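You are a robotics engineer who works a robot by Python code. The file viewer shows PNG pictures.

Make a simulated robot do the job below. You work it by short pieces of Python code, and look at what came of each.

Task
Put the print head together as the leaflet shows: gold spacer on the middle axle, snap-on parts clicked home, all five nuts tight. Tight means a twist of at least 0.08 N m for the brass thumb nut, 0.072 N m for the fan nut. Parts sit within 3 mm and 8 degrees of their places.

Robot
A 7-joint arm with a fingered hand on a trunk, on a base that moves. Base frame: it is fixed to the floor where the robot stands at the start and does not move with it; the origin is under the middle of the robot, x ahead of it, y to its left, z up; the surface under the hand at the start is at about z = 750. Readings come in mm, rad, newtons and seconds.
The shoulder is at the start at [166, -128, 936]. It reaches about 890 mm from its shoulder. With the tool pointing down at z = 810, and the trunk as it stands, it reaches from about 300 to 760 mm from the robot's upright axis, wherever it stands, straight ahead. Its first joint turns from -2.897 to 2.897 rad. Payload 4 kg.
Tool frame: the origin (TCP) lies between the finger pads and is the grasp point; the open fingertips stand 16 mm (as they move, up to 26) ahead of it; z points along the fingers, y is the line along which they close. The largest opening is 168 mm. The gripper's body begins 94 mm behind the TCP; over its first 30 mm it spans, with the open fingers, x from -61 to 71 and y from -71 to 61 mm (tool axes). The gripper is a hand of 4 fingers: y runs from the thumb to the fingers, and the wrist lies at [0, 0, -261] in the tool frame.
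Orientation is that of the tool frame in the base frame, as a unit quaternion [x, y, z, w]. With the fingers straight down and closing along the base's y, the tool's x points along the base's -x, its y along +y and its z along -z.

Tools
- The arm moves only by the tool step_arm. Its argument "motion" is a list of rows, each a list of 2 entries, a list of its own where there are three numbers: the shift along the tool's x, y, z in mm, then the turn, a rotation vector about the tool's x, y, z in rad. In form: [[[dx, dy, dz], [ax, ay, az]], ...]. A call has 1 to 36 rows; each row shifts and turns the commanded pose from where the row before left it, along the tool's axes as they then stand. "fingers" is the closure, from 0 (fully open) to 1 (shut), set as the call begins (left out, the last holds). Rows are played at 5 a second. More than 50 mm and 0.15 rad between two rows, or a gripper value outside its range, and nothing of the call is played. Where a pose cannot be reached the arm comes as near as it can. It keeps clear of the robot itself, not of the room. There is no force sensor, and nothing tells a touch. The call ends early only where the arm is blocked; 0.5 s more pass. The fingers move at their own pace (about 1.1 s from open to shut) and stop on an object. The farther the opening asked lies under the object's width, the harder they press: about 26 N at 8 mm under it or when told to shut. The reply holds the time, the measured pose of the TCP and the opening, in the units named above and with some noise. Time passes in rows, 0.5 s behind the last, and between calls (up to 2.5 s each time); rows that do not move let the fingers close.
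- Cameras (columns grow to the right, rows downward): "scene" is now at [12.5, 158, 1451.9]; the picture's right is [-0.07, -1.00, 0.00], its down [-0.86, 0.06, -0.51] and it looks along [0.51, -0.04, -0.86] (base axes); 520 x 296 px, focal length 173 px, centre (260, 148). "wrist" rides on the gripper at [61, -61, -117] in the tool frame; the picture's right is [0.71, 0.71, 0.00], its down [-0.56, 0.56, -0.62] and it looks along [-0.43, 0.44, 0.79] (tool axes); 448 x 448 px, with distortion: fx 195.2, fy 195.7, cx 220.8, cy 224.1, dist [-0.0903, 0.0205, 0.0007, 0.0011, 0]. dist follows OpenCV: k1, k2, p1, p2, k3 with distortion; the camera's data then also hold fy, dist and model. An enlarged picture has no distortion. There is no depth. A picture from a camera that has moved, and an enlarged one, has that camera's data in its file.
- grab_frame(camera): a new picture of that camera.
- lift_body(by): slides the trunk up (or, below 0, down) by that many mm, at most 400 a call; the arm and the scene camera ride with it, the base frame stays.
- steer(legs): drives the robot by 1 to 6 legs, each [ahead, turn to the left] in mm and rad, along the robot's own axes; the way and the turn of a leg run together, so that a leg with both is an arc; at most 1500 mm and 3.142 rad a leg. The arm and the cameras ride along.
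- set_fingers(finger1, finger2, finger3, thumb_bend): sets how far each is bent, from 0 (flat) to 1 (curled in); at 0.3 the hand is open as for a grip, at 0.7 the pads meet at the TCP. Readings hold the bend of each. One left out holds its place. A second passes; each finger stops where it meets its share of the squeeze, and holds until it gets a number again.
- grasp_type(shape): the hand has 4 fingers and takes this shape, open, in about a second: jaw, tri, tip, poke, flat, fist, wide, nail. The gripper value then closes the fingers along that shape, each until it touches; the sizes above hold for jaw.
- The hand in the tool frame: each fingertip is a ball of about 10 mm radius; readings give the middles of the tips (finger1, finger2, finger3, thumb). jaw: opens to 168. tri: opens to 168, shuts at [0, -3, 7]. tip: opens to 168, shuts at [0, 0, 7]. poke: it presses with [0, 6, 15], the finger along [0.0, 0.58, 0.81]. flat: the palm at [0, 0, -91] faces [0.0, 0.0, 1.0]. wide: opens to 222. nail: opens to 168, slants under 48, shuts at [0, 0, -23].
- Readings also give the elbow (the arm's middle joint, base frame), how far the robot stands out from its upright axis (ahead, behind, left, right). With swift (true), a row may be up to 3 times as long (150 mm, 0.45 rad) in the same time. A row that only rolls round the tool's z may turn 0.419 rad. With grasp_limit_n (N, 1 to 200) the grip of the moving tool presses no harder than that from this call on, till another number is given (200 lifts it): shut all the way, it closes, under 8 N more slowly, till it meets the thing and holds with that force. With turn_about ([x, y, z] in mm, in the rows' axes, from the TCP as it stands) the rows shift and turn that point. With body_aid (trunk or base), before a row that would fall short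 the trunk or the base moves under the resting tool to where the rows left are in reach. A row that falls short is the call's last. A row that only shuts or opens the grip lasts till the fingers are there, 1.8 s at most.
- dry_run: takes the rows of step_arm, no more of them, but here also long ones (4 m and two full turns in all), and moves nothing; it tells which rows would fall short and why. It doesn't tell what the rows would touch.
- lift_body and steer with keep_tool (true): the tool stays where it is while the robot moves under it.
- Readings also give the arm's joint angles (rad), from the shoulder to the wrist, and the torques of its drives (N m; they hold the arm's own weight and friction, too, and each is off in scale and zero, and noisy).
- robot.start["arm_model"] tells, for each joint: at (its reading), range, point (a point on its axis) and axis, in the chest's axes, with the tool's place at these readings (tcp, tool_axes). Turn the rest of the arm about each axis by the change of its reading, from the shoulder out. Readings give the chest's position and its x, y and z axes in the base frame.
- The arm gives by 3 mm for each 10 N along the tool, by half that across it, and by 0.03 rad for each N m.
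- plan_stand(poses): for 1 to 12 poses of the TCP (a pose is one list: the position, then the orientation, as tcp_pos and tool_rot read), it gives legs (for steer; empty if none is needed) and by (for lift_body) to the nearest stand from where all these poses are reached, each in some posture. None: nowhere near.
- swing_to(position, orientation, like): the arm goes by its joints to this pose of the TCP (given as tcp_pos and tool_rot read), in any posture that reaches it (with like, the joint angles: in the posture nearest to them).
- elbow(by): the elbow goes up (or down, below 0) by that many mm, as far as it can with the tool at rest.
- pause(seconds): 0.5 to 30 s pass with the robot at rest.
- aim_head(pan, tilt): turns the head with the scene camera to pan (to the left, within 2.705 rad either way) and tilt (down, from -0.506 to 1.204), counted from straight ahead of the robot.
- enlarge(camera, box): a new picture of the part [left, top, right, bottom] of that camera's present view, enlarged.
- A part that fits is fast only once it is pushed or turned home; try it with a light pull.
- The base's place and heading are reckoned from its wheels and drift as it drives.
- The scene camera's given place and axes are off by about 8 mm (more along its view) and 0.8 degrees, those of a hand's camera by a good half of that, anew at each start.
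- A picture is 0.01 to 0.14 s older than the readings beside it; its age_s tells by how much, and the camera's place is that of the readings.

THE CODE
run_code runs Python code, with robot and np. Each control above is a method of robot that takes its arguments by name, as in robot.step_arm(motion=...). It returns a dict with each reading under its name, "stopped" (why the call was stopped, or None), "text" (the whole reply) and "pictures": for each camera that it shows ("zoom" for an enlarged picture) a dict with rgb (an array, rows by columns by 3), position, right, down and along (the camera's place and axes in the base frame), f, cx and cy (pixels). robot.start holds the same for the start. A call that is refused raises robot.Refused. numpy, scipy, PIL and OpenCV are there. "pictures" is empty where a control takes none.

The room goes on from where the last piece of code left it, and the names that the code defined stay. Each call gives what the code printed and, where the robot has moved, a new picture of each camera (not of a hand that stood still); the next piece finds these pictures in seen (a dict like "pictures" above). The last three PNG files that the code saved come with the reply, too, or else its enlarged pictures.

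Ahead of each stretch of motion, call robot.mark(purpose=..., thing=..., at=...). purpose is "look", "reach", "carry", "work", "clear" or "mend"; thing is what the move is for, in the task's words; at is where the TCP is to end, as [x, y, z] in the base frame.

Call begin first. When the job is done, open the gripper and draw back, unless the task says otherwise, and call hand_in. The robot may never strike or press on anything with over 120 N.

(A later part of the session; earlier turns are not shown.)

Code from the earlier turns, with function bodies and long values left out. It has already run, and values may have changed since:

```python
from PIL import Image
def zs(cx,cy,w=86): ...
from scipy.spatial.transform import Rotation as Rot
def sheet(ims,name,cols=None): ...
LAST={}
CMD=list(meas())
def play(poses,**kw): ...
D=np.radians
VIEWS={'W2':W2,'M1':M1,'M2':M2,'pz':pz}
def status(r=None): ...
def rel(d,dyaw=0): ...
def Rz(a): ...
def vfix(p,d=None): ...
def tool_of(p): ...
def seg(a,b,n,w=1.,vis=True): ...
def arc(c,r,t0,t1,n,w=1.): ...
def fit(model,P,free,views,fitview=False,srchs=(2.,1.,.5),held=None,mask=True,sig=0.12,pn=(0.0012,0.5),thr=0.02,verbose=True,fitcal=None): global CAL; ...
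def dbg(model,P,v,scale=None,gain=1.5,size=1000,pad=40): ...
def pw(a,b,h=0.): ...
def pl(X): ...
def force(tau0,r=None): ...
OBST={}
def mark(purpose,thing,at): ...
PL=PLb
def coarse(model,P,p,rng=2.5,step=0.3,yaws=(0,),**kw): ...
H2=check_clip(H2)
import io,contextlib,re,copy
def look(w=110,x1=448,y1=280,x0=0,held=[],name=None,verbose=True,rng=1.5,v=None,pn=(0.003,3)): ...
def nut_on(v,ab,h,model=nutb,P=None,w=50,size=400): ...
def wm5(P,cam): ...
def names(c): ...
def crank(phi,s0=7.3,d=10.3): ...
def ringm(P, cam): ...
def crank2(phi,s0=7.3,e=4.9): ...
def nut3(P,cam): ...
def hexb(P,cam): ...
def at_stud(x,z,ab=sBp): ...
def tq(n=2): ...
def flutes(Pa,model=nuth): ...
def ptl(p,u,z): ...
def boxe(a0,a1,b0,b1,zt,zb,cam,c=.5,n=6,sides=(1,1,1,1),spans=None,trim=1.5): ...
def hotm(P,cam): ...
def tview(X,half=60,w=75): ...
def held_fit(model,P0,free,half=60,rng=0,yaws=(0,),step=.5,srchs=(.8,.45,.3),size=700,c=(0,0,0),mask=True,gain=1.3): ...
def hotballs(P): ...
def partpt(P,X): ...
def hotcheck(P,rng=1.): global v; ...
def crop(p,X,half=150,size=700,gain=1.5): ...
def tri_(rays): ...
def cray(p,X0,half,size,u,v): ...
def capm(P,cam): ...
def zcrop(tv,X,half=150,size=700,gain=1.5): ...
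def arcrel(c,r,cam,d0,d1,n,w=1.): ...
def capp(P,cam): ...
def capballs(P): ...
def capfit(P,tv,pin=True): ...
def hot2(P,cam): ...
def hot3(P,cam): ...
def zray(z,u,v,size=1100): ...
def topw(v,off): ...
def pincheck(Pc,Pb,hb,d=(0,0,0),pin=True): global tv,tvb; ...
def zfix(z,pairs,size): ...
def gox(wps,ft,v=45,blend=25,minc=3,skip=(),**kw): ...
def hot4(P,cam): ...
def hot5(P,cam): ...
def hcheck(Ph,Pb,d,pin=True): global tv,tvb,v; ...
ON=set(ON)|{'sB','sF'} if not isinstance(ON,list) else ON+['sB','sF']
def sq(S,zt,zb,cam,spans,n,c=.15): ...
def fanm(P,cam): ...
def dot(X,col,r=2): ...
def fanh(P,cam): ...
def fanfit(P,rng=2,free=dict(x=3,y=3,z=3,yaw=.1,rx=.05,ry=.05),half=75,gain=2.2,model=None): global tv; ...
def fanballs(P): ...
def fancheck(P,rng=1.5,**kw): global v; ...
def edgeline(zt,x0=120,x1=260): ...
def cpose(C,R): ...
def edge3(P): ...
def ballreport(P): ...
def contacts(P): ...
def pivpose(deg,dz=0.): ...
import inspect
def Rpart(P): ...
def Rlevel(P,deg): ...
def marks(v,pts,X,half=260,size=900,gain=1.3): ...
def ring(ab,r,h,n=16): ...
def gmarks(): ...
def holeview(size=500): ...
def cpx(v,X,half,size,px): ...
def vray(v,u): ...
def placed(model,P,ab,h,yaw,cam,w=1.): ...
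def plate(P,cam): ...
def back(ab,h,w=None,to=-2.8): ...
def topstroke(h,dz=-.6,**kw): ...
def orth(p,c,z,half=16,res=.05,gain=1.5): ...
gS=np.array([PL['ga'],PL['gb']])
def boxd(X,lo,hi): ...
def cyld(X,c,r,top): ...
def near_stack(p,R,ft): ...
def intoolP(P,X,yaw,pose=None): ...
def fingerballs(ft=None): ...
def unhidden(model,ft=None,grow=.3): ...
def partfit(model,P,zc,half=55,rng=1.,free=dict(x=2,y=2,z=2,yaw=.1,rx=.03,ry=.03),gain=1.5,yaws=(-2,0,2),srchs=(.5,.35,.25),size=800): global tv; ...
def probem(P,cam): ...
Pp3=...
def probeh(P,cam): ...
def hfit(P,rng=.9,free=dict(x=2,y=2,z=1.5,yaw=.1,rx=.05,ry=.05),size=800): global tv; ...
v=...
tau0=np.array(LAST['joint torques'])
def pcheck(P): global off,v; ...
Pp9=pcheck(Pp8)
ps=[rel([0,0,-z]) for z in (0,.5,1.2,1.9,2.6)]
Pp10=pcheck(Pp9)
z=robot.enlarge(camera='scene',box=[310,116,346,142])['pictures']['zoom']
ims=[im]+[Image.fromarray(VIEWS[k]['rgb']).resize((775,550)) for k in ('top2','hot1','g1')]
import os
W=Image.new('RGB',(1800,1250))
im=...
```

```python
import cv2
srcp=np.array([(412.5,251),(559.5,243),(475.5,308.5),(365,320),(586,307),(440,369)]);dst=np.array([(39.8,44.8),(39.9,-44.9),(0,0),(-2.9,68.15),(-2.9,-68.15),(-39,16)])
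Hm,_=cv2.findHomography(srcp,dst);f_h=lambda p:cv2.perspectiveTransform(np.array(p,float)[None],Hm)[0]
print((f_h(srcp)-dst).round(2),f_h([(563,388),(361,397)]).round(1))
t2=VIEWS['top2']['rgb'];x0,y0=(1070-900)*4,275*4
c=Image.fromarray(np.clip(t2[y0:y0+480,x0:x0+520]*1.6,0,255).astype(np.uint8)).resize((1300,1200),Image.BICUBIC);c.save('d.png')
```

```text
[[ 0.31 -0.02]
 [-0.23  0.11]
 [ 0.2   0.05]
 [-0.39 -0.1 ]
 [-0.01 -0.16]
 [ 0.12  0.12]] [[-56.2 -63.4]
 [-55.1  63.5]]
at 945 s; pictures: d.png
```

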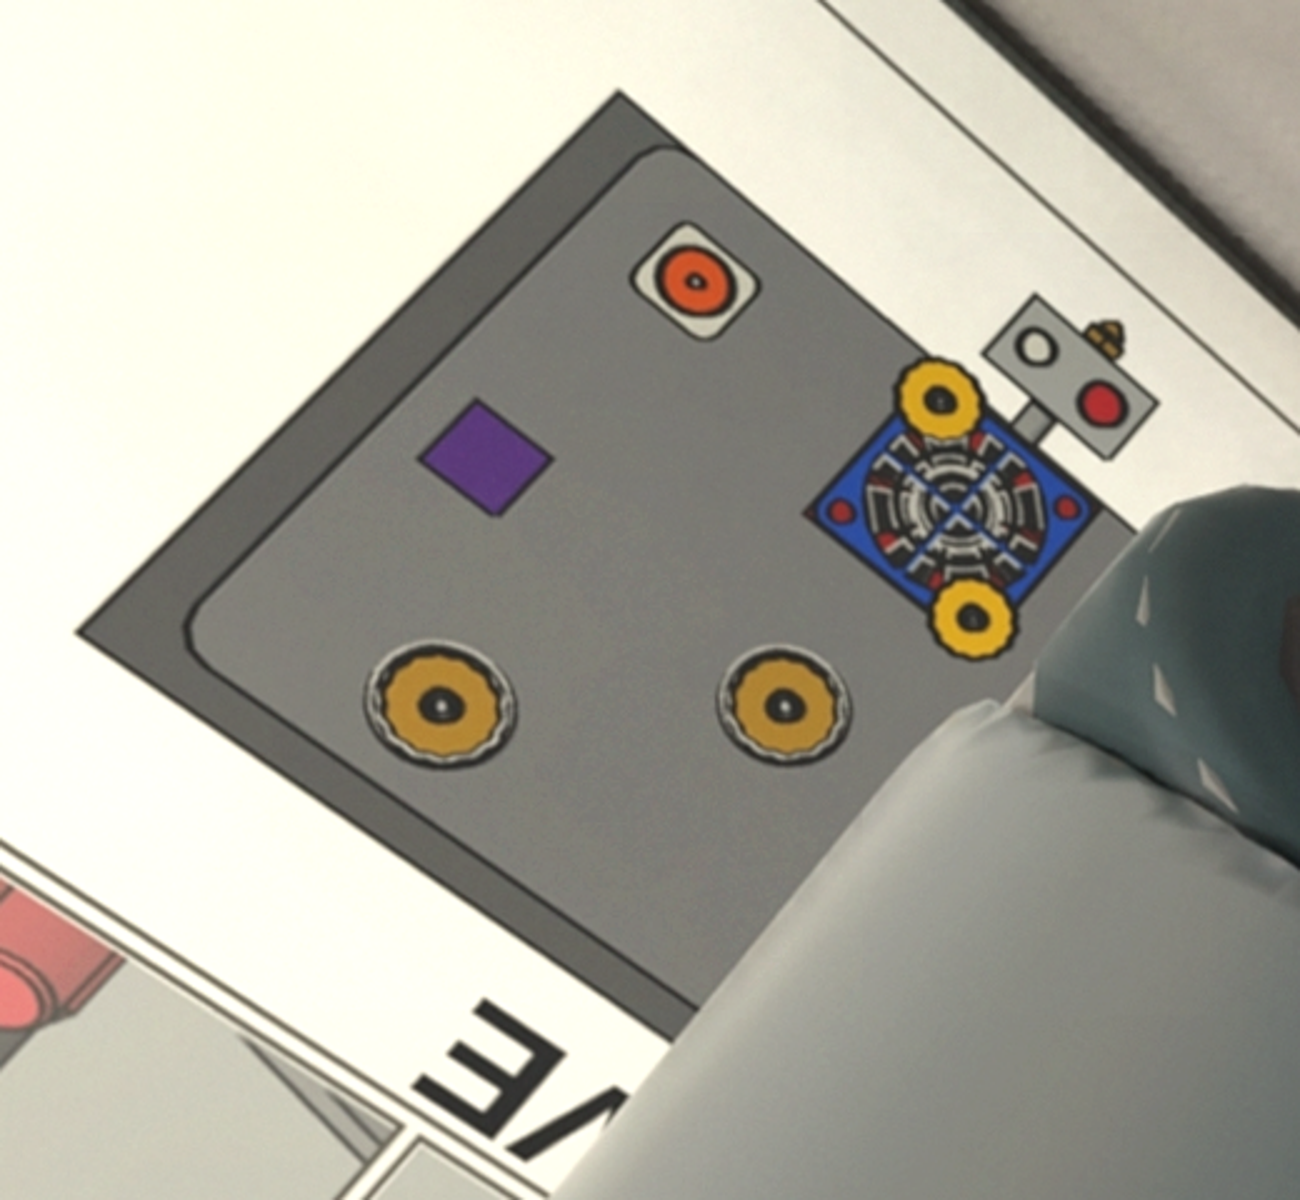

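```python
srcp=np.array([(441.5,706),(785,706),(486,458),(939,400.5),(973,619),(841,512),(1067,509)]);dst=np.array([(39.9,-44.9),(0,0),(-2.9,-68.15),(-71,-16),(-39,16),(-39,-16),(-71,16)])
Hm2,_=cv2.findHomography(srcp,dst);f_2=lambda p:cv2.perspectiveTransform(np.array(p,float)[None],Hm2)[0]
print((f_2(srcp)-dst).round(2),f_2([(696,281.5),(1036,346),(1103,404)]).round(2))
def studm2(P,cam):
    h,H,c=P['h'],P['H'],P['c'];E=[];cam=np.array(cam)
    for k in range(4):
        Q=Rz(k*np.pi/2);cx=(Q.T@cam)[0];t=abs(cx)/cam[2]
        if cx>h+15: E.append(seg(Q@[h,-2.6,0],Q@[h,2.6,0],8))
        elif -cx/cam[2]<1: E.append(seg(Q@[h,-2.6,H-c],Q@[h,2.6,H-c],8))
        E.append(seg(Q@[h-c,-1.8,H],Q@[h-c,1.8,H],5,.5))
    return E
ims=[]
for k in ('n6','n5','top2','h11','hot1'):
    p=vfix(VIEWS[k]);X=pw(-57.15,-62.95,0)
    Q=dict(x=X[0],y=X[1],z=X[2],yaw=PL['yaw'],rx=0,ry=0,h=3.48,H=5.2,c=.95)
    try:
        Q=coarse(studm2,Q,p,rng=.8,step=.2)
        with contextlib.redirect_stdout(io.StringIO()): Q=fit(studm2,Q,dict(x=1,y=1,H=.7,h=.1),[p],srchs=(.4,.25,.2),mask=False)
        print(k,pl([Q['x'],Q['y'],Q['z']]).round(2),round(Q['H'],2),round(Q['h'],2),'cam',pl(p['position']).round(0));ims.append(dbg(studm2,Q,p,size=350,pad=25))
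    except Exception as e: print(k,e)
sheet(ims,'e.png',5)
```

```text
[[ 0.09  0.  ]
 [-0.15 -0.11]
 [-0.02  0.07]
 [-0.05 -0.16]
 [ 0.05  0.04]
 [ 0.02  0.03]
 [ 0.07  0.12]] [[-57.21 -63.16]
 [-94.49  -9.23]
 [-94.49   8.07]]
n6 [-56.89 -62.88   0.  ] 5.42 3.42 cam [ -3. -66. 196.]
n5 [-56.77 -62.74   0.  ] 6.79 3.38 cam [ 13. -22. 198.]
top2 [-57.01 -62.91   0.  ] 5.06 3.47 cam [-58. -88. 197.]
h11 [-57.16 -62.9    0.  ] 5.65 3.4 cam [-153.   69.  179.]
hot1 [-57.11 -62.95   0.  ] 5.67 3.48 cam [-70.  98. 197.]
at 945 s; pictures: e.png
```

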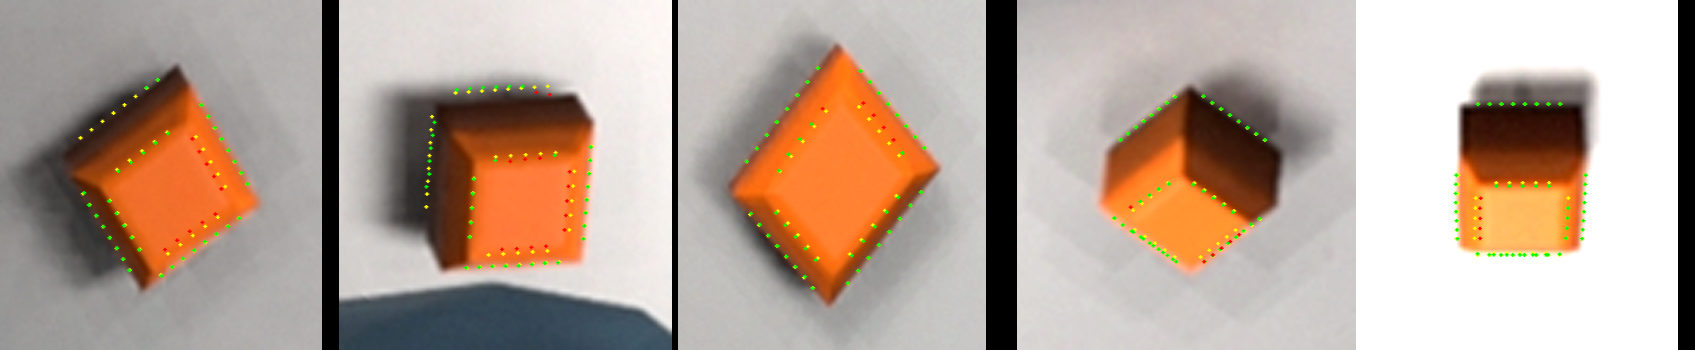

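```python
oS=np.array([-57.15,-63.0])
foot=pw(*oS,2)-(tool_of(v)[0]-CMD[0]);ax=Rz(PL['yaw'])@np.array([-1.6,.8,0])
def about(c,rv,d=(0,0,0)):
    Q=Rot.from_rotvec(np.radians(rv)).as_matrix();return (c+Q@(CMD[0]-c)+np.array(d),Q@CMD[1])
t=about(foot,ax);print('lean after',np.degrees((Rz(PL['yaw']).T@(-t[1][:,2]))[:2]),near_stack(tool_of(v)[0]+(t[0]-CMD[0])-[0,0,3],t[1],LAST['fingertips']),near_stack(*tool_of(v),LAST['fingertips']))
ps=[about(foot,ax*s,(0,0,-z)) for s,z in((.3,0),(.7,.3),(1,1),(1,1.8),(1,2.6),(1,3.3))]
mark('work','probe',ps[-1][0]);status(play(ps,fingers=1.0,grasp_limit_n=20))
Pp11=pcheck(Pp10)
```

```text
lean after [ 0.972 -3.12 ] {'guard': 4.0, 'sF': 1.6, 'plate': 1.9} {'guard': 6.9, 'sF': 4.1, 'plate': 4.4}
t 946.9 tcp [ 446.4 -206.6  796.6] err [-0.6 -1.1  3. ] roterr mrad [ 2. -4.  0.] yaw -176.7 w 15.0
   q [1.618, -1.368, 0.583, 2.15, -0.052, 0.445, 1.145] tau [-0.7, -1.08, -9.13, -1.25, -0.7, -0.12, -0.03] cz 1105.5 tips [0.0, 15.1, 6.4] [0.6, -15.6, 5.4]
  view 0 edges 86/87 inl 81 mad 0.045
   x=-0.05(0.13) y=0.12(0.14) z=-21.65(0.22) yaw=-0.76(0.63) rx=2.62(0.23) ry=0.19(0.22)
[[16.4, -0.2, 5.6], [0.0, 15.1, 6.4], [-13.7, -0.4, 6.7], [0.6, -15.6, 5.4]] F [  1.    1.8 -10.2]
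view 0 edges 126/219 inl 117 mad 0.061 d [ 2.8 -0.9 -0.8] [ 0.51 -1.55 -0.65] sd [0.09 0.1  0.1 ] | starts [117, 110, 30, 117, 110]
  tool in plate [-56.76 -63.74  22.03] tilt mrad [-11.   60.4] yaw -180.00 true-read [ 1.1  1.7 -0.7] true-CMD [0.5 0.7 2.3]
foot-stud [-0.06  0.24 -0.2 ] tilt deg [ 0.5 -0.8] yaw 179.3
at 947 s; pictures: scene, wrist, a.png
```

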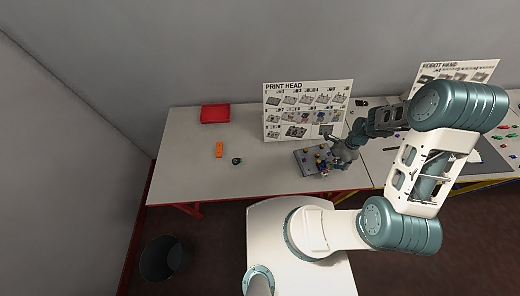

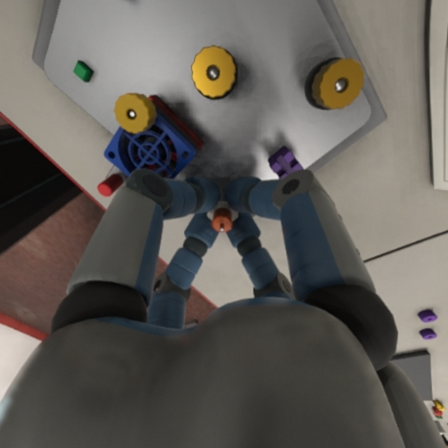

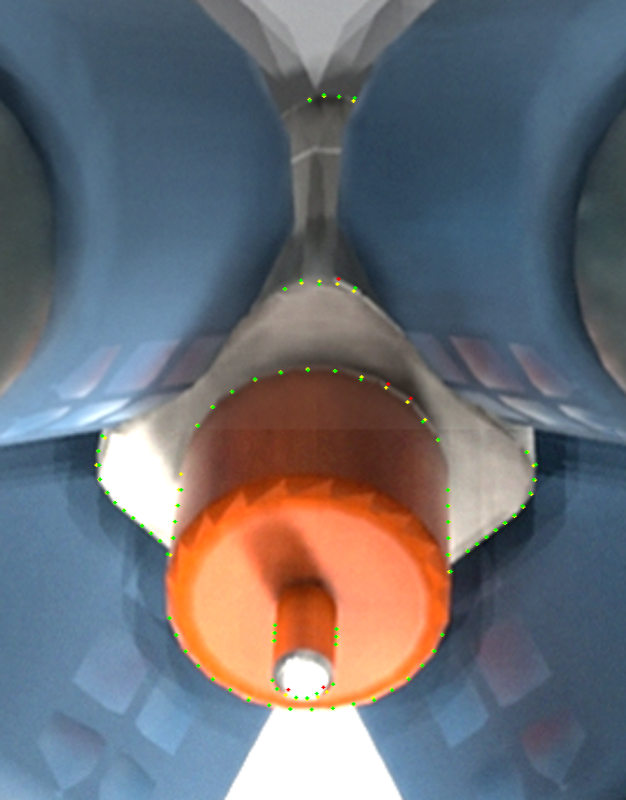

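```python
mark('work','probe',CMD[0]);status(play([rel([0,-.3,-z]) for z in (.8,1.6)]));print('F',force(tau0))
status(play([rel([0,0,z]) for z in (2,4,5.6,7.)]))
Pp12=pcheck(Pp11)
```

```text
t 947.9 tcp [ 446.3 -206.7  796.3] err [-0.7 -0.9  4.3] roterr mrad [ 6. -4.  0.] yaw -176.7 w 15.1
   q [1.618, -1.365, 0.585, 2.149, -0.054, 0.445, 1.143] tau [-0.27, -0.69, -8.33, -1.43, -0.16, -0.41, -0.08] cz 1106.4 tips [0.0, 15.1, 6.4] [0.6, -15.6, 5.4]
F [  1.441   0.022 -13.565]
t 949.2 tcp [ 446.3 -206.5  797.1] err [-0.7 -0.7 -1.9] roterr mrad [ 4. -4.  0.] yaw -176.7 w 15.0
   q [1.616, -1.367, 0.578, 2.155, -0.052, 0.447, 1.145] tau [-0.95, -1.17, -13.72, -2.87, -1.05, 0.29, -0.03] cz 1104.9 tips [0.0, 15.1, 6.4] [0.6, -15.6, 5.4]
  view 0 edges 86/87 inl 79 mad 0.037
   x=-0.25(0.13) y=0.21(0.13) z=-22.05(0.22) yaw=-0.39(0.65) rx=2.68(0.23) ry=0.70(0.22)
[[16.4, -0.2, 5.6], [0.0, 15.1, 6.4], [-15.6, -0.4, 5.7], [0.6, -15.6, 5.4]] F [0.3 2.6 5.5]
view 0 edges 125/219 inl 115 mad 0.059 d [ 1.8 -0.8 -1.3] [ 0.5  -1.66 -0.66] sd [0.09 0.1  0.1 ] | starts [115, 109, 43, 115, 110]
  tool in plate [-56.81 -63.67  22.5 ] tilt mrad [-12.4  61.3] yaw -179.95 true-read [ 1.2  1.7 -0.7] true-CMD [ 0.4  1.1 -2.6]
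foot-stud [ 0.06  0.25 -0.13] tilt deg [ 0.  -0.8] yaw 179.7
at 949 s; pictures: scene, wrist, a.png
```

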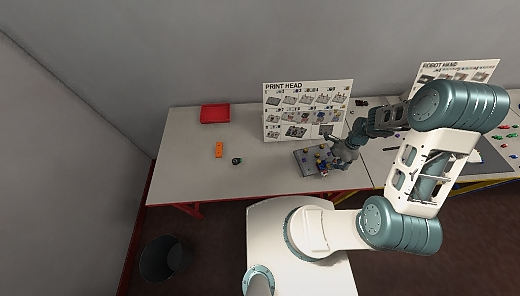

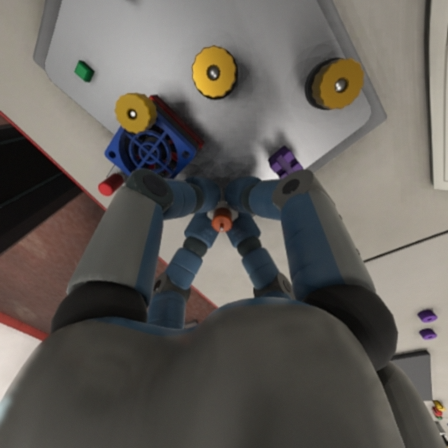

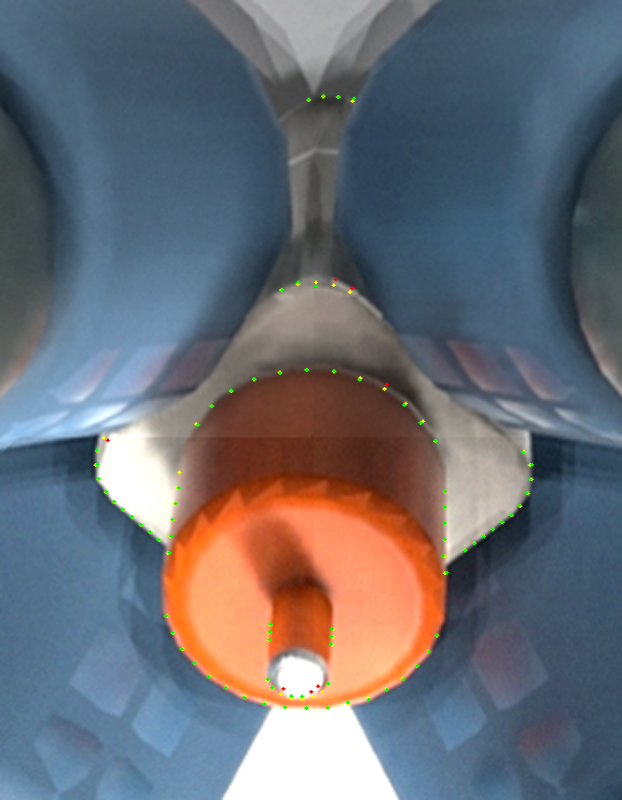

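```python
p0=CMD[0].copy();R0_=CMD[1].copy();sh=Rz(PL['yaw'])@np.array([0,-.6,0]);mark('clear','probe',p0+[0,0,48])
play([(p0+sh+[0,0,-1.9],R0_)]*2,fingers=1-21/168,grasp_limit_n=200);print(LAST['fingertips'],force(tau0))
r=play([(p0+sh+[0,0,z],R0_) for z in (1,5,11,19,29,39,46,49)]);status(r)
OBST['probe']=(*pw(*oS,0)[:2],12,813.5);ON.add('o')
TR=np.array([1.1,1.7,-.5]);v=look(w=75,y1=280,held=[],rng=1.,name='p9');vf=vfix(v)
X=pw(*oS,0);Q=dict(Pp3,x=X[0],y=X[1],z=X[2],yaw=PL['yaw'],rx=0,ry=0)
sheet([dbg(probem,Q,vf,size=700,pad=60),crop(vf,pw(-3,-68,8),130,700,1.6),crop(vf,pw(-3,68,8),130,700,1.6)],'f.png',3)
```

```text
[[18.0, -0.7, 5.2], [0.4, 18.3, 6.7], [-18.3, 0.7, 5.7], [-0.1, -17.9, 6.3]] [-0.304  1.436 -2.042]
t 952.1 tcp [ 446.6 -206.2  846.7] err [-0.5  0.2 -1.3] roterr mrad [-2. -3.  3.] yaw -176.6 w 21.0
   q [1.607, -1.361, 0.407, 2.182, -0.049, 0.588, 1.152] tau [-0.41, -0.13, -11.17, -3.92, -0.25, 0.07, 0.0] cz 1105.0 tips [0.0, 20.2, 7.2] [-0.1, -19.9, 7.2]
view 0 edges 139/199 inl 132 mad 0.047 d [ 2.1 -1.3 -0.8] [-0.22 -1.41 -1.35] sd [0.11 0.12 0.11] | starts [132, 132, 132, 132, 132]
  tool in plate [-57.81 -63.72  72.86] tilt mrad [-15.5  55.7] yaw -179.90 true-read [-0.1  1.3  0.1] true-CMD [-0.6  1.5 -1.2]
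at 952 s; pictures: scene, wrist
```

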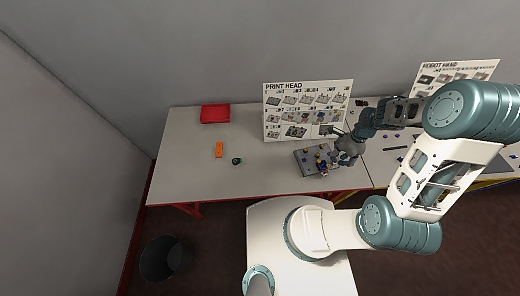

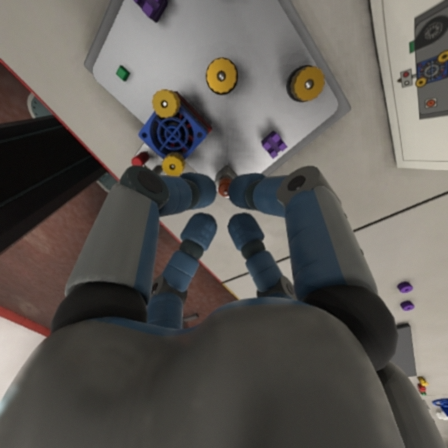

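```python
def sqr(c,s,h,n=6): return [pw(c[0]+x,c[1]+y,h) for t in np.linspace(-s,s,n) for x,y in((t,s),(t,-s),(s,t),(-s,t))]
cR=(PL['cRa'],PL['cRb']);cL=(PL['cLa'],PL['cLb'])
print({k:H2[k] for k in H2})
h1_=vfix(VIEWS['hot1']);h11=vfix(VIEWS['h11']);n6=vfix(VIEWS['n6'])
ims=[dbg(probem,Q,vf,size=600,pad=60).crop((0,0,600,600))]
for p,c in((vf,cR),(vf,cL),(h11,cL),(h11,cR),(h1_,cR)):
    ims.append(marks(p,sqr(c,8,0)+sqr(c,8,16),pw(*c,8),half=120,size=600,gain=1.7).crop((0,0,600,600)))
sheet(ims,'f.png',3)
```

```text
{'x': np.float64(0.6952979627648753), 'y': np.float64(-0.5339690078156054), 'z': np.float64(-2.1594128082670943), 'yaw': np.float64(-0.008076878838894675), 'h': 7.97, 'g': np.float64(2.0287475031413296), 'H': 15.3, 'rx': np.float64(-0.0073609782241143545), 'ry': np.float64(-0.0016636085661432389)}
at 952 s; pictures: f.png
```

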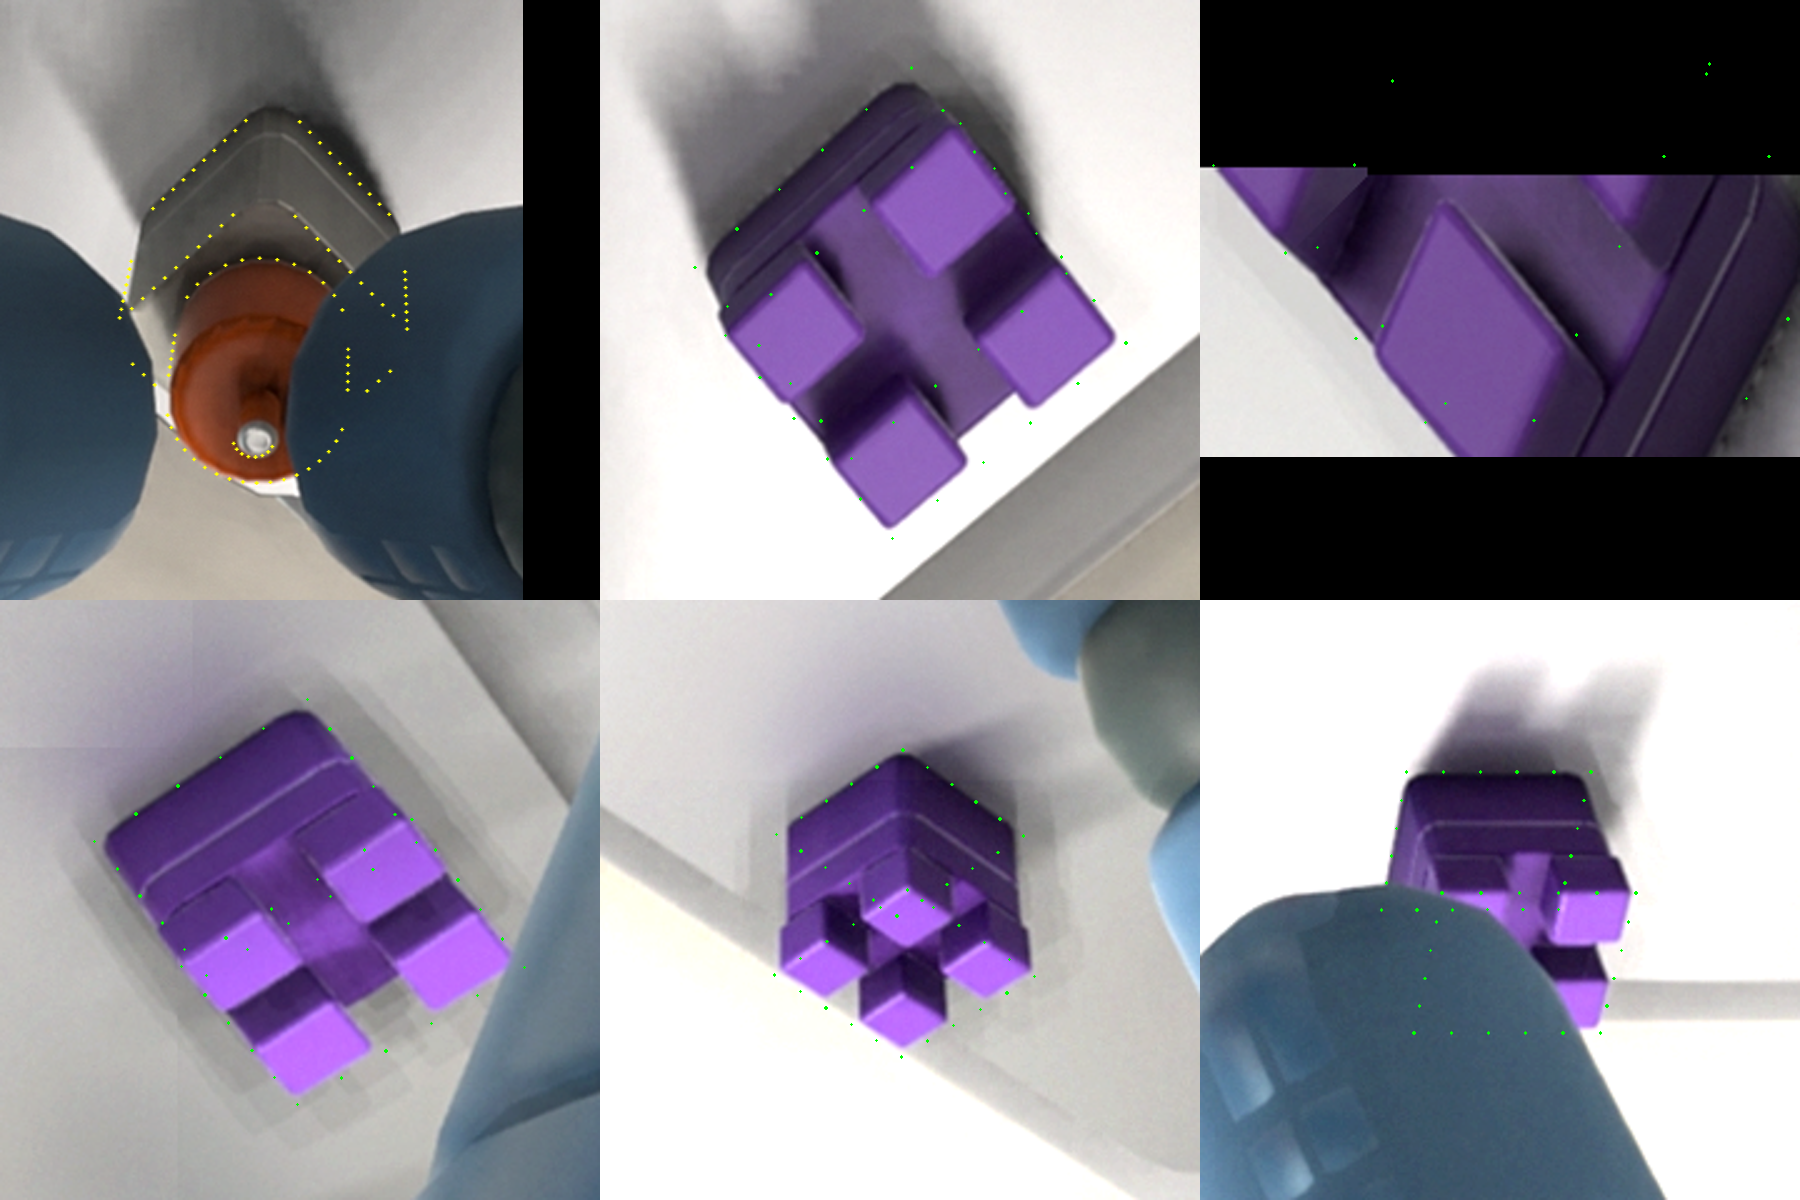

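```python
acc=[]
for k in range(4):
    z=robot.enlarge(camera='scene',box=[317,122,338,138])['pictures']['zoom'];acc.append(z['rgb'].astype(float))
A=np.mean(acc,0);print(A.shape)
im=Image.fromarray(np.clip(A*1.6,0,255).astype(np.uint8));im=im.resize((im.width*3,im.height*3),Image.BICUBIC);im.save('g.png')
def blowm(P,cam):
    R,H,L,Lc,Y0,ri=P['R'],P['H'],P['L'],P['Lc'],P['Y0'],P['ri'];cam=np.array(cam);E=[];c=P.get('c',.4)
    th=np.radians(np.arange(95,312,6.));az_=np.arctan2(cam[1],cam[0]);dn=np.hypot(cam[0],cam[1])*np.cos(th-az_)-R
    for z,ok in((H-c,dn<-3),(c,dn>12)):
        E.append((np.c_[R*np.cos(th),R*np.sin(th),np.full(len(th),z)],np.c_[-np.sin(th),np.cos(th),0*th],1.*ok))
    def side(a,b,n,w=1.):
        a,b=np.array(a,float),np.array(b,float);t=(b-a)/np.linalg.norm(b-a);nn=np.array([t[1],-t[0]]);d=(cam[:2]-a)@nn
        return seg((*a,c if d>12 else H-c),(*b,c if d>12 else H-c),n,w*(d>12 or d<-3))
    S=P['S'];E+=[side((Lc-1,S),(2,S),10),side((P['tx'],-P['tx']),(Lc-1.5,Y0-1.9),8)]
    E+=[seg((L,Y0+1.5,H-.2),(L,S-1.5,H-.2),10,1.*(cam[0]<L)),seg((Lc,Y0+1.5,H),(Lc,S-1.5,H),10),seg((Lc+.8,Y0,H-.2),(L-.8,Y0,H-.2),4,1.*(cam[1]>Y0))]
    E.append(arc((0,0,H+P.get('hr',.1)),ri,0,2*np.pi,30))
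    return E
vb=vfix(VIEWS['bl1'])
BL=dict(x=565.8+.4,y=258.2,z=750,yaw=D(253.5),rx=0,ry=0,R=17.6,H=15,L=29.3,Lc=24.1,Y0=.4,S=17.7,tx=12.6,ri=10.1)
BL=fit(blowm,BL,dict(x=2,y=2,yaw=.1,R=.5,H=2,L=1,Lc=1,Y0=1,S=1,tx=.5,ri=.5),[vb],srchs=(.7,.45,.3),mask=False)
dbg(blowm,BL,vb,size=900,gain=2.2,pad=30).save('h.png')
```

```text
(296, 520, 3)
  view 0 edges 105/106 inl 97 mad 0.019
   x=565.73(0.12) y=258.18(0.03) yaw=253.24(0.25) R=17.85(0.07) H=13.02(0.61) L=29.85(0.10) Lc=24.66(0.09) Y0=0.37(0.13) S=18.41(0.13) tx=12.61(0.08) ri=10.16(0.03)
at 952 s; pictures: g.png, h.png
```

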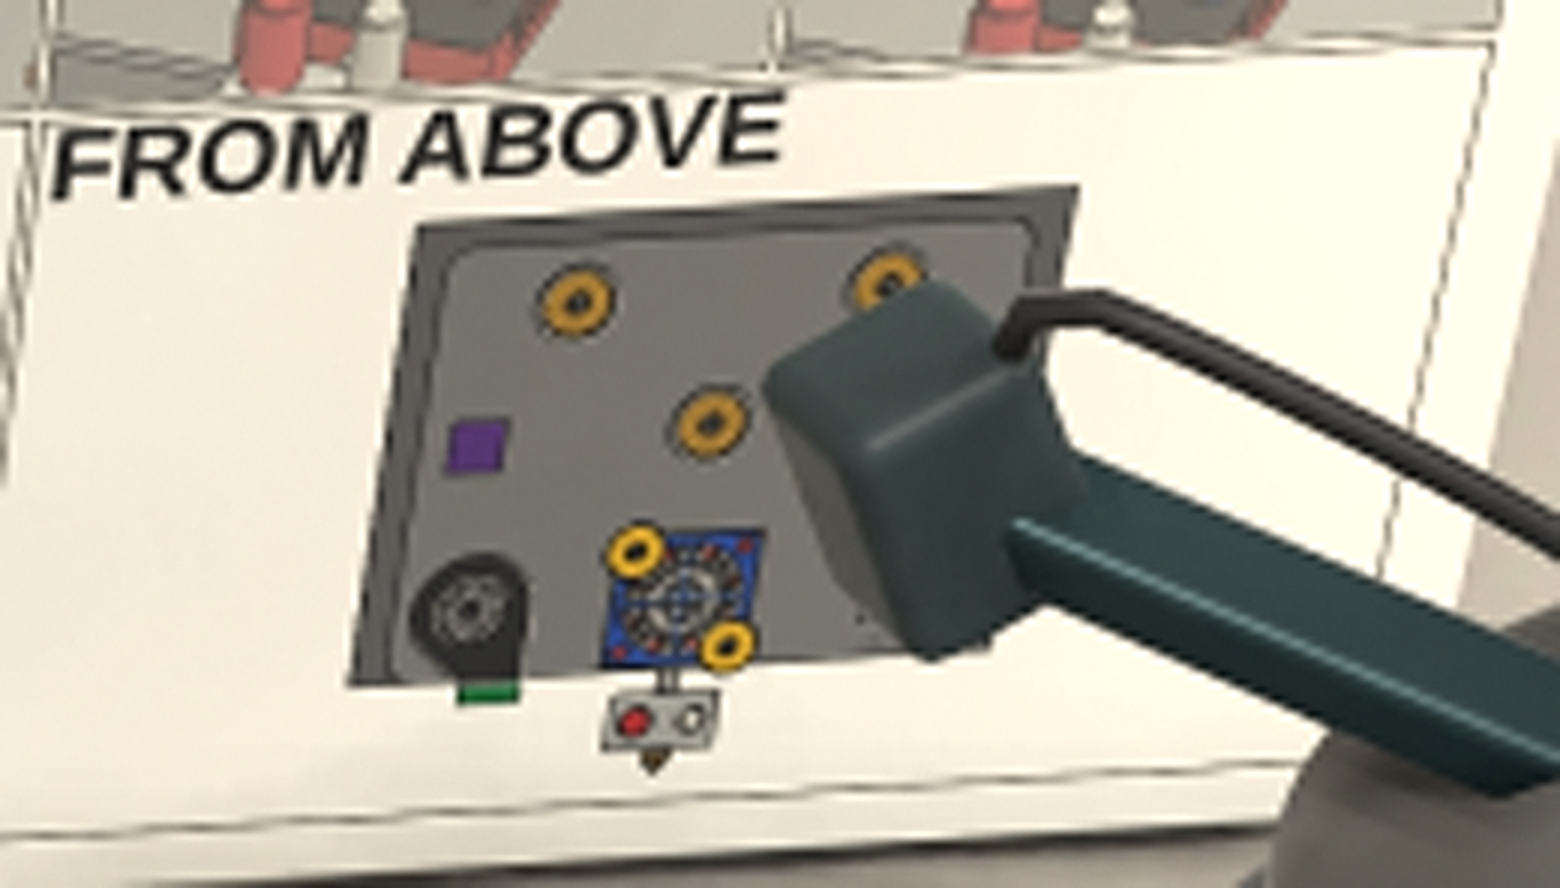

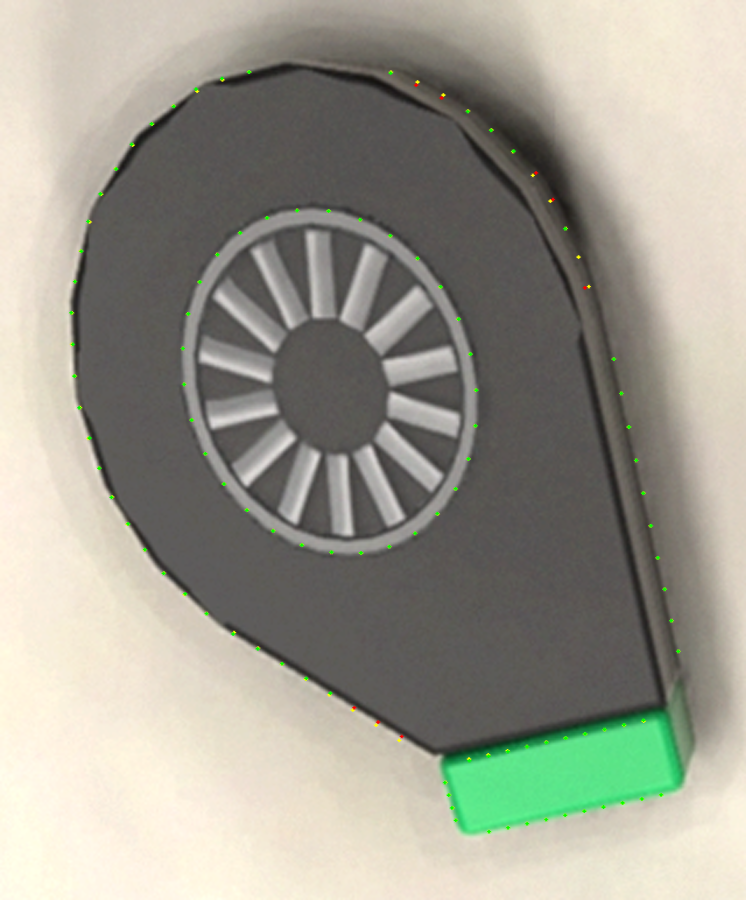

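```python
srcp=np.array([(577,302),(888,287),(711,423.5),(478,446),(635,550),(727,647),(684,599),(635,721),(691,719)]);dst=np.array([(39.8,44.8),(39.9,-44.9),(0,0),(-2.9,68.15),(-39,16),(-71,-16),(-55,0),(-94.5,8.1),(-94.5,-9.2)])
Hm3,_=cv2.findHomography(srcp,dst);f_3=lambda p:cv2.perspectiveTransform(np.array(p,float)[None],Hm3)[0]
print((f_3(srcp)-dst).round(2),f_3([(470,608)]).round(2))
Tm=np.array([[0,-8,8*100],[-8,0,8*10],[0,0,1.]])
rect_=cv2.warpPerspective(np.array(im),Tm@Hm3,(1100,900),flags=cv2.INTER_CUBIC);R_=Image.fromarray(np.clip(rect_*1.3,0,255).astype(np.uint8))
from PIL import ImageDraw
d=ImageDraw.Draw(R_)
for r_ in(18,10.2):
    for t in np.arange(0,6.28,.2):
        u=Tm@[gS[0]+r_*np.cos(t),gS[1]+r_*np.sin(t),1];d.ellipse([u[0]-1.5,u[1]-1.5,u[0]+1.5,u[1]+1.5],fill=(255,0,0))
for a_,b_ in((-29.85,-18),(-29.85,-.4),(-24.7,-18),(-24.7,-.4),(0,0)):
    u=Tm@[gS[0]+a_,gS[1]+b_,1];d.ellipse([u[0]-2,u[1]-2,u[0]+2,u[1]+2],fill=(255,0,0))
R_.save('g.png');print(gS)
ims=[]
for k in ('g9','h11','hot1','p9','top2'):
    p=vfix(VIEWS[k]);X=pw(*gS,0);Q=dict(x=X[0],y=X[1],z=X[2],yaw=PL['yaw'],rx=0,ry=0,h=4,H=5.6,c=1.)
    Q=coarse(studm2,Q,p,rng=.6,step=.2)
    with contextlib.redirect_stdout(io.StringIO()): Q=fit(studm2,Q,dict(x=1,y=1,H=.7,h=.1),[p],srchs=(.4,.25,.2),mask=False)
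    print(k,pl([Q['x'],Q['y'],Q['z']]).round(2),round(Q['H'],2),round(Q['h'],2),'cam',pl(p['position']).round(0));ims.append(dbg(studm2,Q,p,size=330,pad=25))
sheet(ims,'e.png',5)
```

```text
[[ 0.15  0.15]
 [-0.19  0.04]
 [ 0.33 -0.09]
 [-0.39 -0.13]
 [ 0.37  0.39]
 [-0.28 -0.03]
 [-0.1  -0.68]
 [ 0.09 -0.02]
 [ 0.02  0.37]] [[-55.06  63.46]]
[-54.972  62.216]
g9 [-55.67  62.25   0.  ] 4.98 4.01 cam [ -3.  69. 166.]
h11 [-55.01  62.16   0.  ] 5.4 3.93 cam [-153.   69.  179.]
hot1 [-54.98  62.09   0.  ] 4.27 4.1 cam [-70.  98. 197.]
p9 [-55.62  62.16   0.  ] 5.55 3.94 cam [  2. -11. 191.]
top2 [-55.01  62.15   0.  ] 5.76 3.99 cam [-58. -88. 197.]
at 952 s; pictures: g.png, e.png
```

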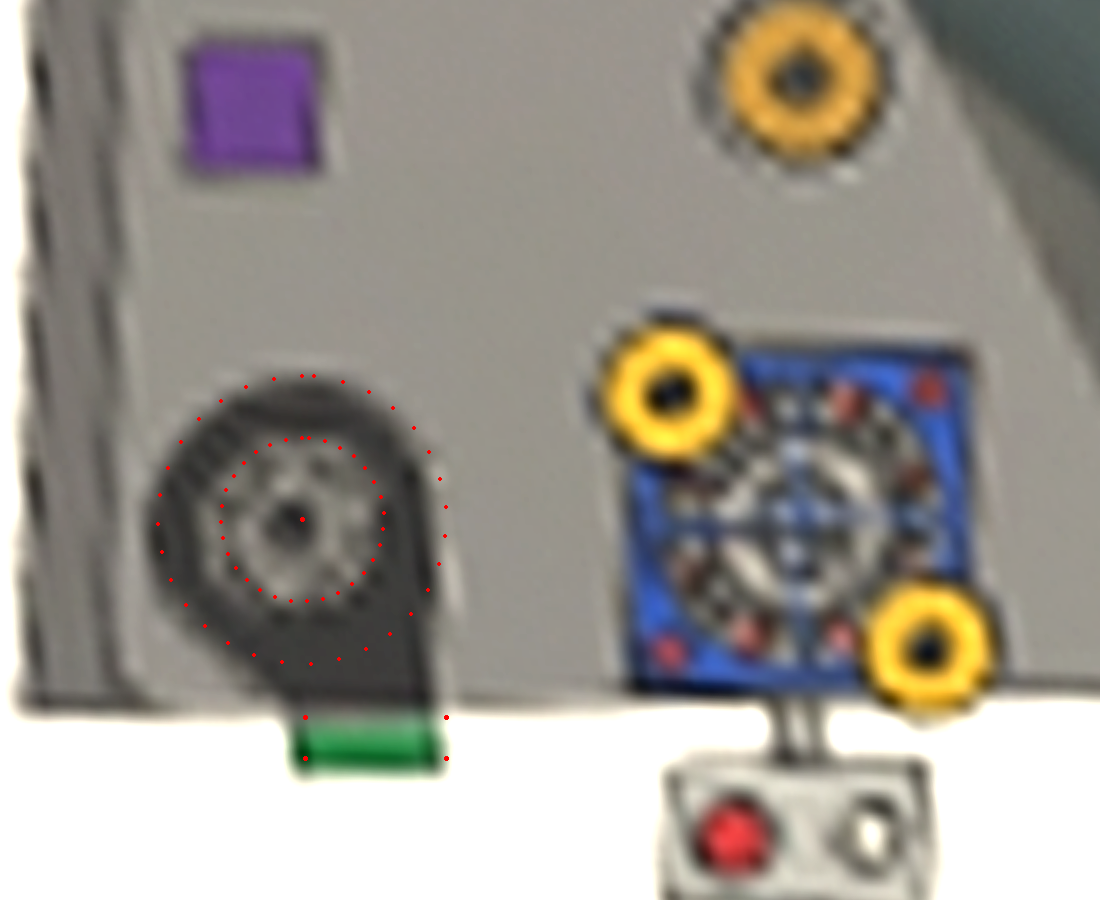

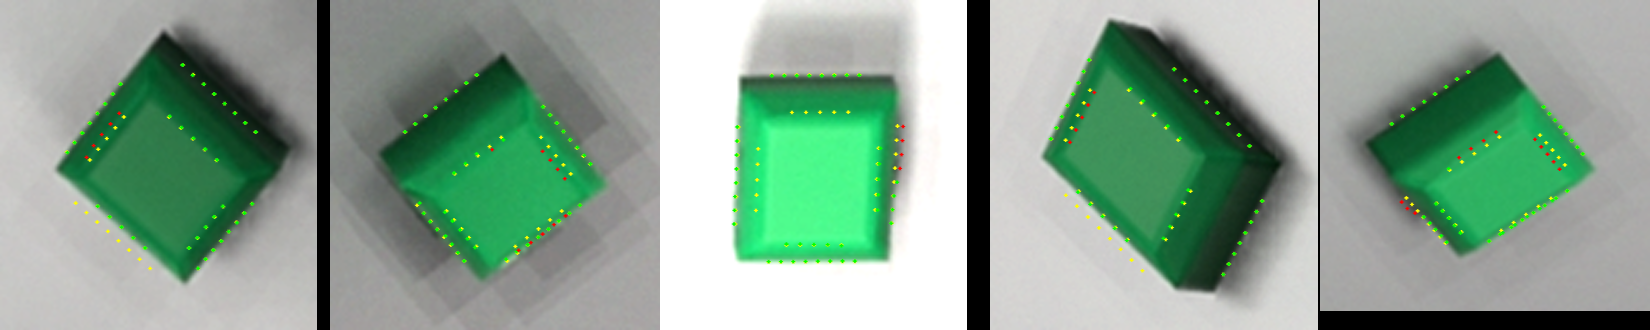

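```python
z=robot.enlarge(camera='wrist',box=[390,5,448,63])['pictures']['zoom'];z2=robot.enlarge(camera='wrist',box=[372,10,448,115])['pictures']['zoom']
def tile(z,s=2): 
    im=Image.fromarray(np.clip(z['rgb']*1.6,0,255).astype(np.uint8));return im.resize((im.width*s,im.height*s),Image.BICUBIC)
sheet([tile(z),tile(z2)],'g.png',2)
```

```text
at 952 s; pictures: g.png
```

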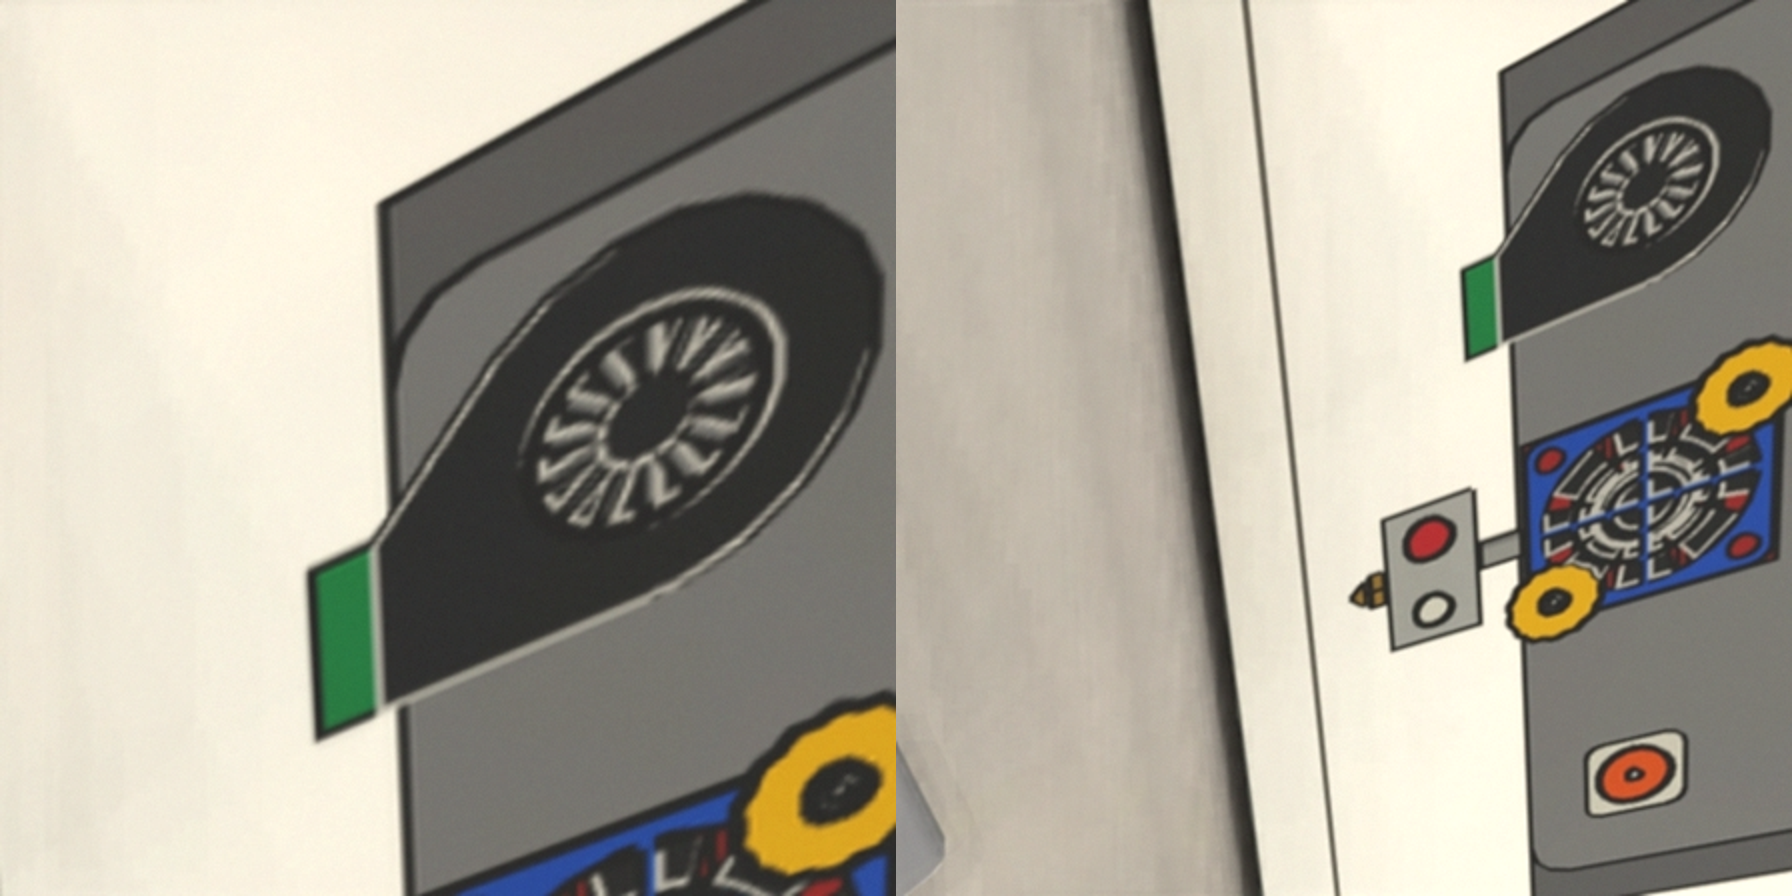

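```python
srcp=np.array([(1635,774),(1554,602),(1749,388),(1550,461),(1743,545),(1429,539),(1433,609)])-[896,0];dst=np.array([(-57.15,-63.05),(-71,-16),(-39,16),(-71,16),(-39,-16),(-94.5,8.07),(-94.5,-9.23)])
Hm4,_=cv2.findHomography(srcp.astype(float),dst);f_4=lambda p:cv2.perspectiveTransform(np.array(p,float)[None],Hm4)[0]
print((f_4(srcp)-dst).round(2),f_4(np.array([(1647,183),(1565,94),(1740,4),(1600,866)])-[896,0]).round(2))
Tm=np.array([[0,-8,8*100],[-8,0,-8*25],[0,0,1.]])
R_=Image.fromarray(cv2.warpPerspective(np.array(tile(z2)),Tm@Hm4,(1550,700),flags=cv2.INTER_CUBIC));d=ImageDraw.Draw(R_)
def dot_(a,b): u=Tm@[a,b,1];d.ellipse([u[0]-1.5,u[1]-1.5,u[0]+1.5,u[1]+1.5],fill=(255,0,0))
gS=np.array([-55.0,62.15])
for r_ in(18,10.2,4):
    for t in np.arange(0,6.28,.2): dot_(gS[0]+r_*np.cos(t),gS[1]+r_*np.sin(t))
for a_,b_ in((-29.85,-18),(-29.85,-.4),(-24.7,-18),(-24.7,-.4),(0,0)): dot_(gS[0]+a_,gS[1]+b_)
for a_ in np.arange(-70,-30,4): dot_(a_,85);dot_(a_,-85)
R_.save('g.png')
```

```text
[[ 0.13 -0.01]
 [-0.11 -0.19]
 [ 0.18 -0.  ]
 [-0.03 -0.05]
 [-0.21  0.11]
 [ 0.08  0.01]
 [-0.04  0.13]] [[-54.39  63.02]
 [-66.84  86.59]
 [-41.21  85.67]
 [-63.77 -85.56]]
at 952 s; pictures: g.png
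```

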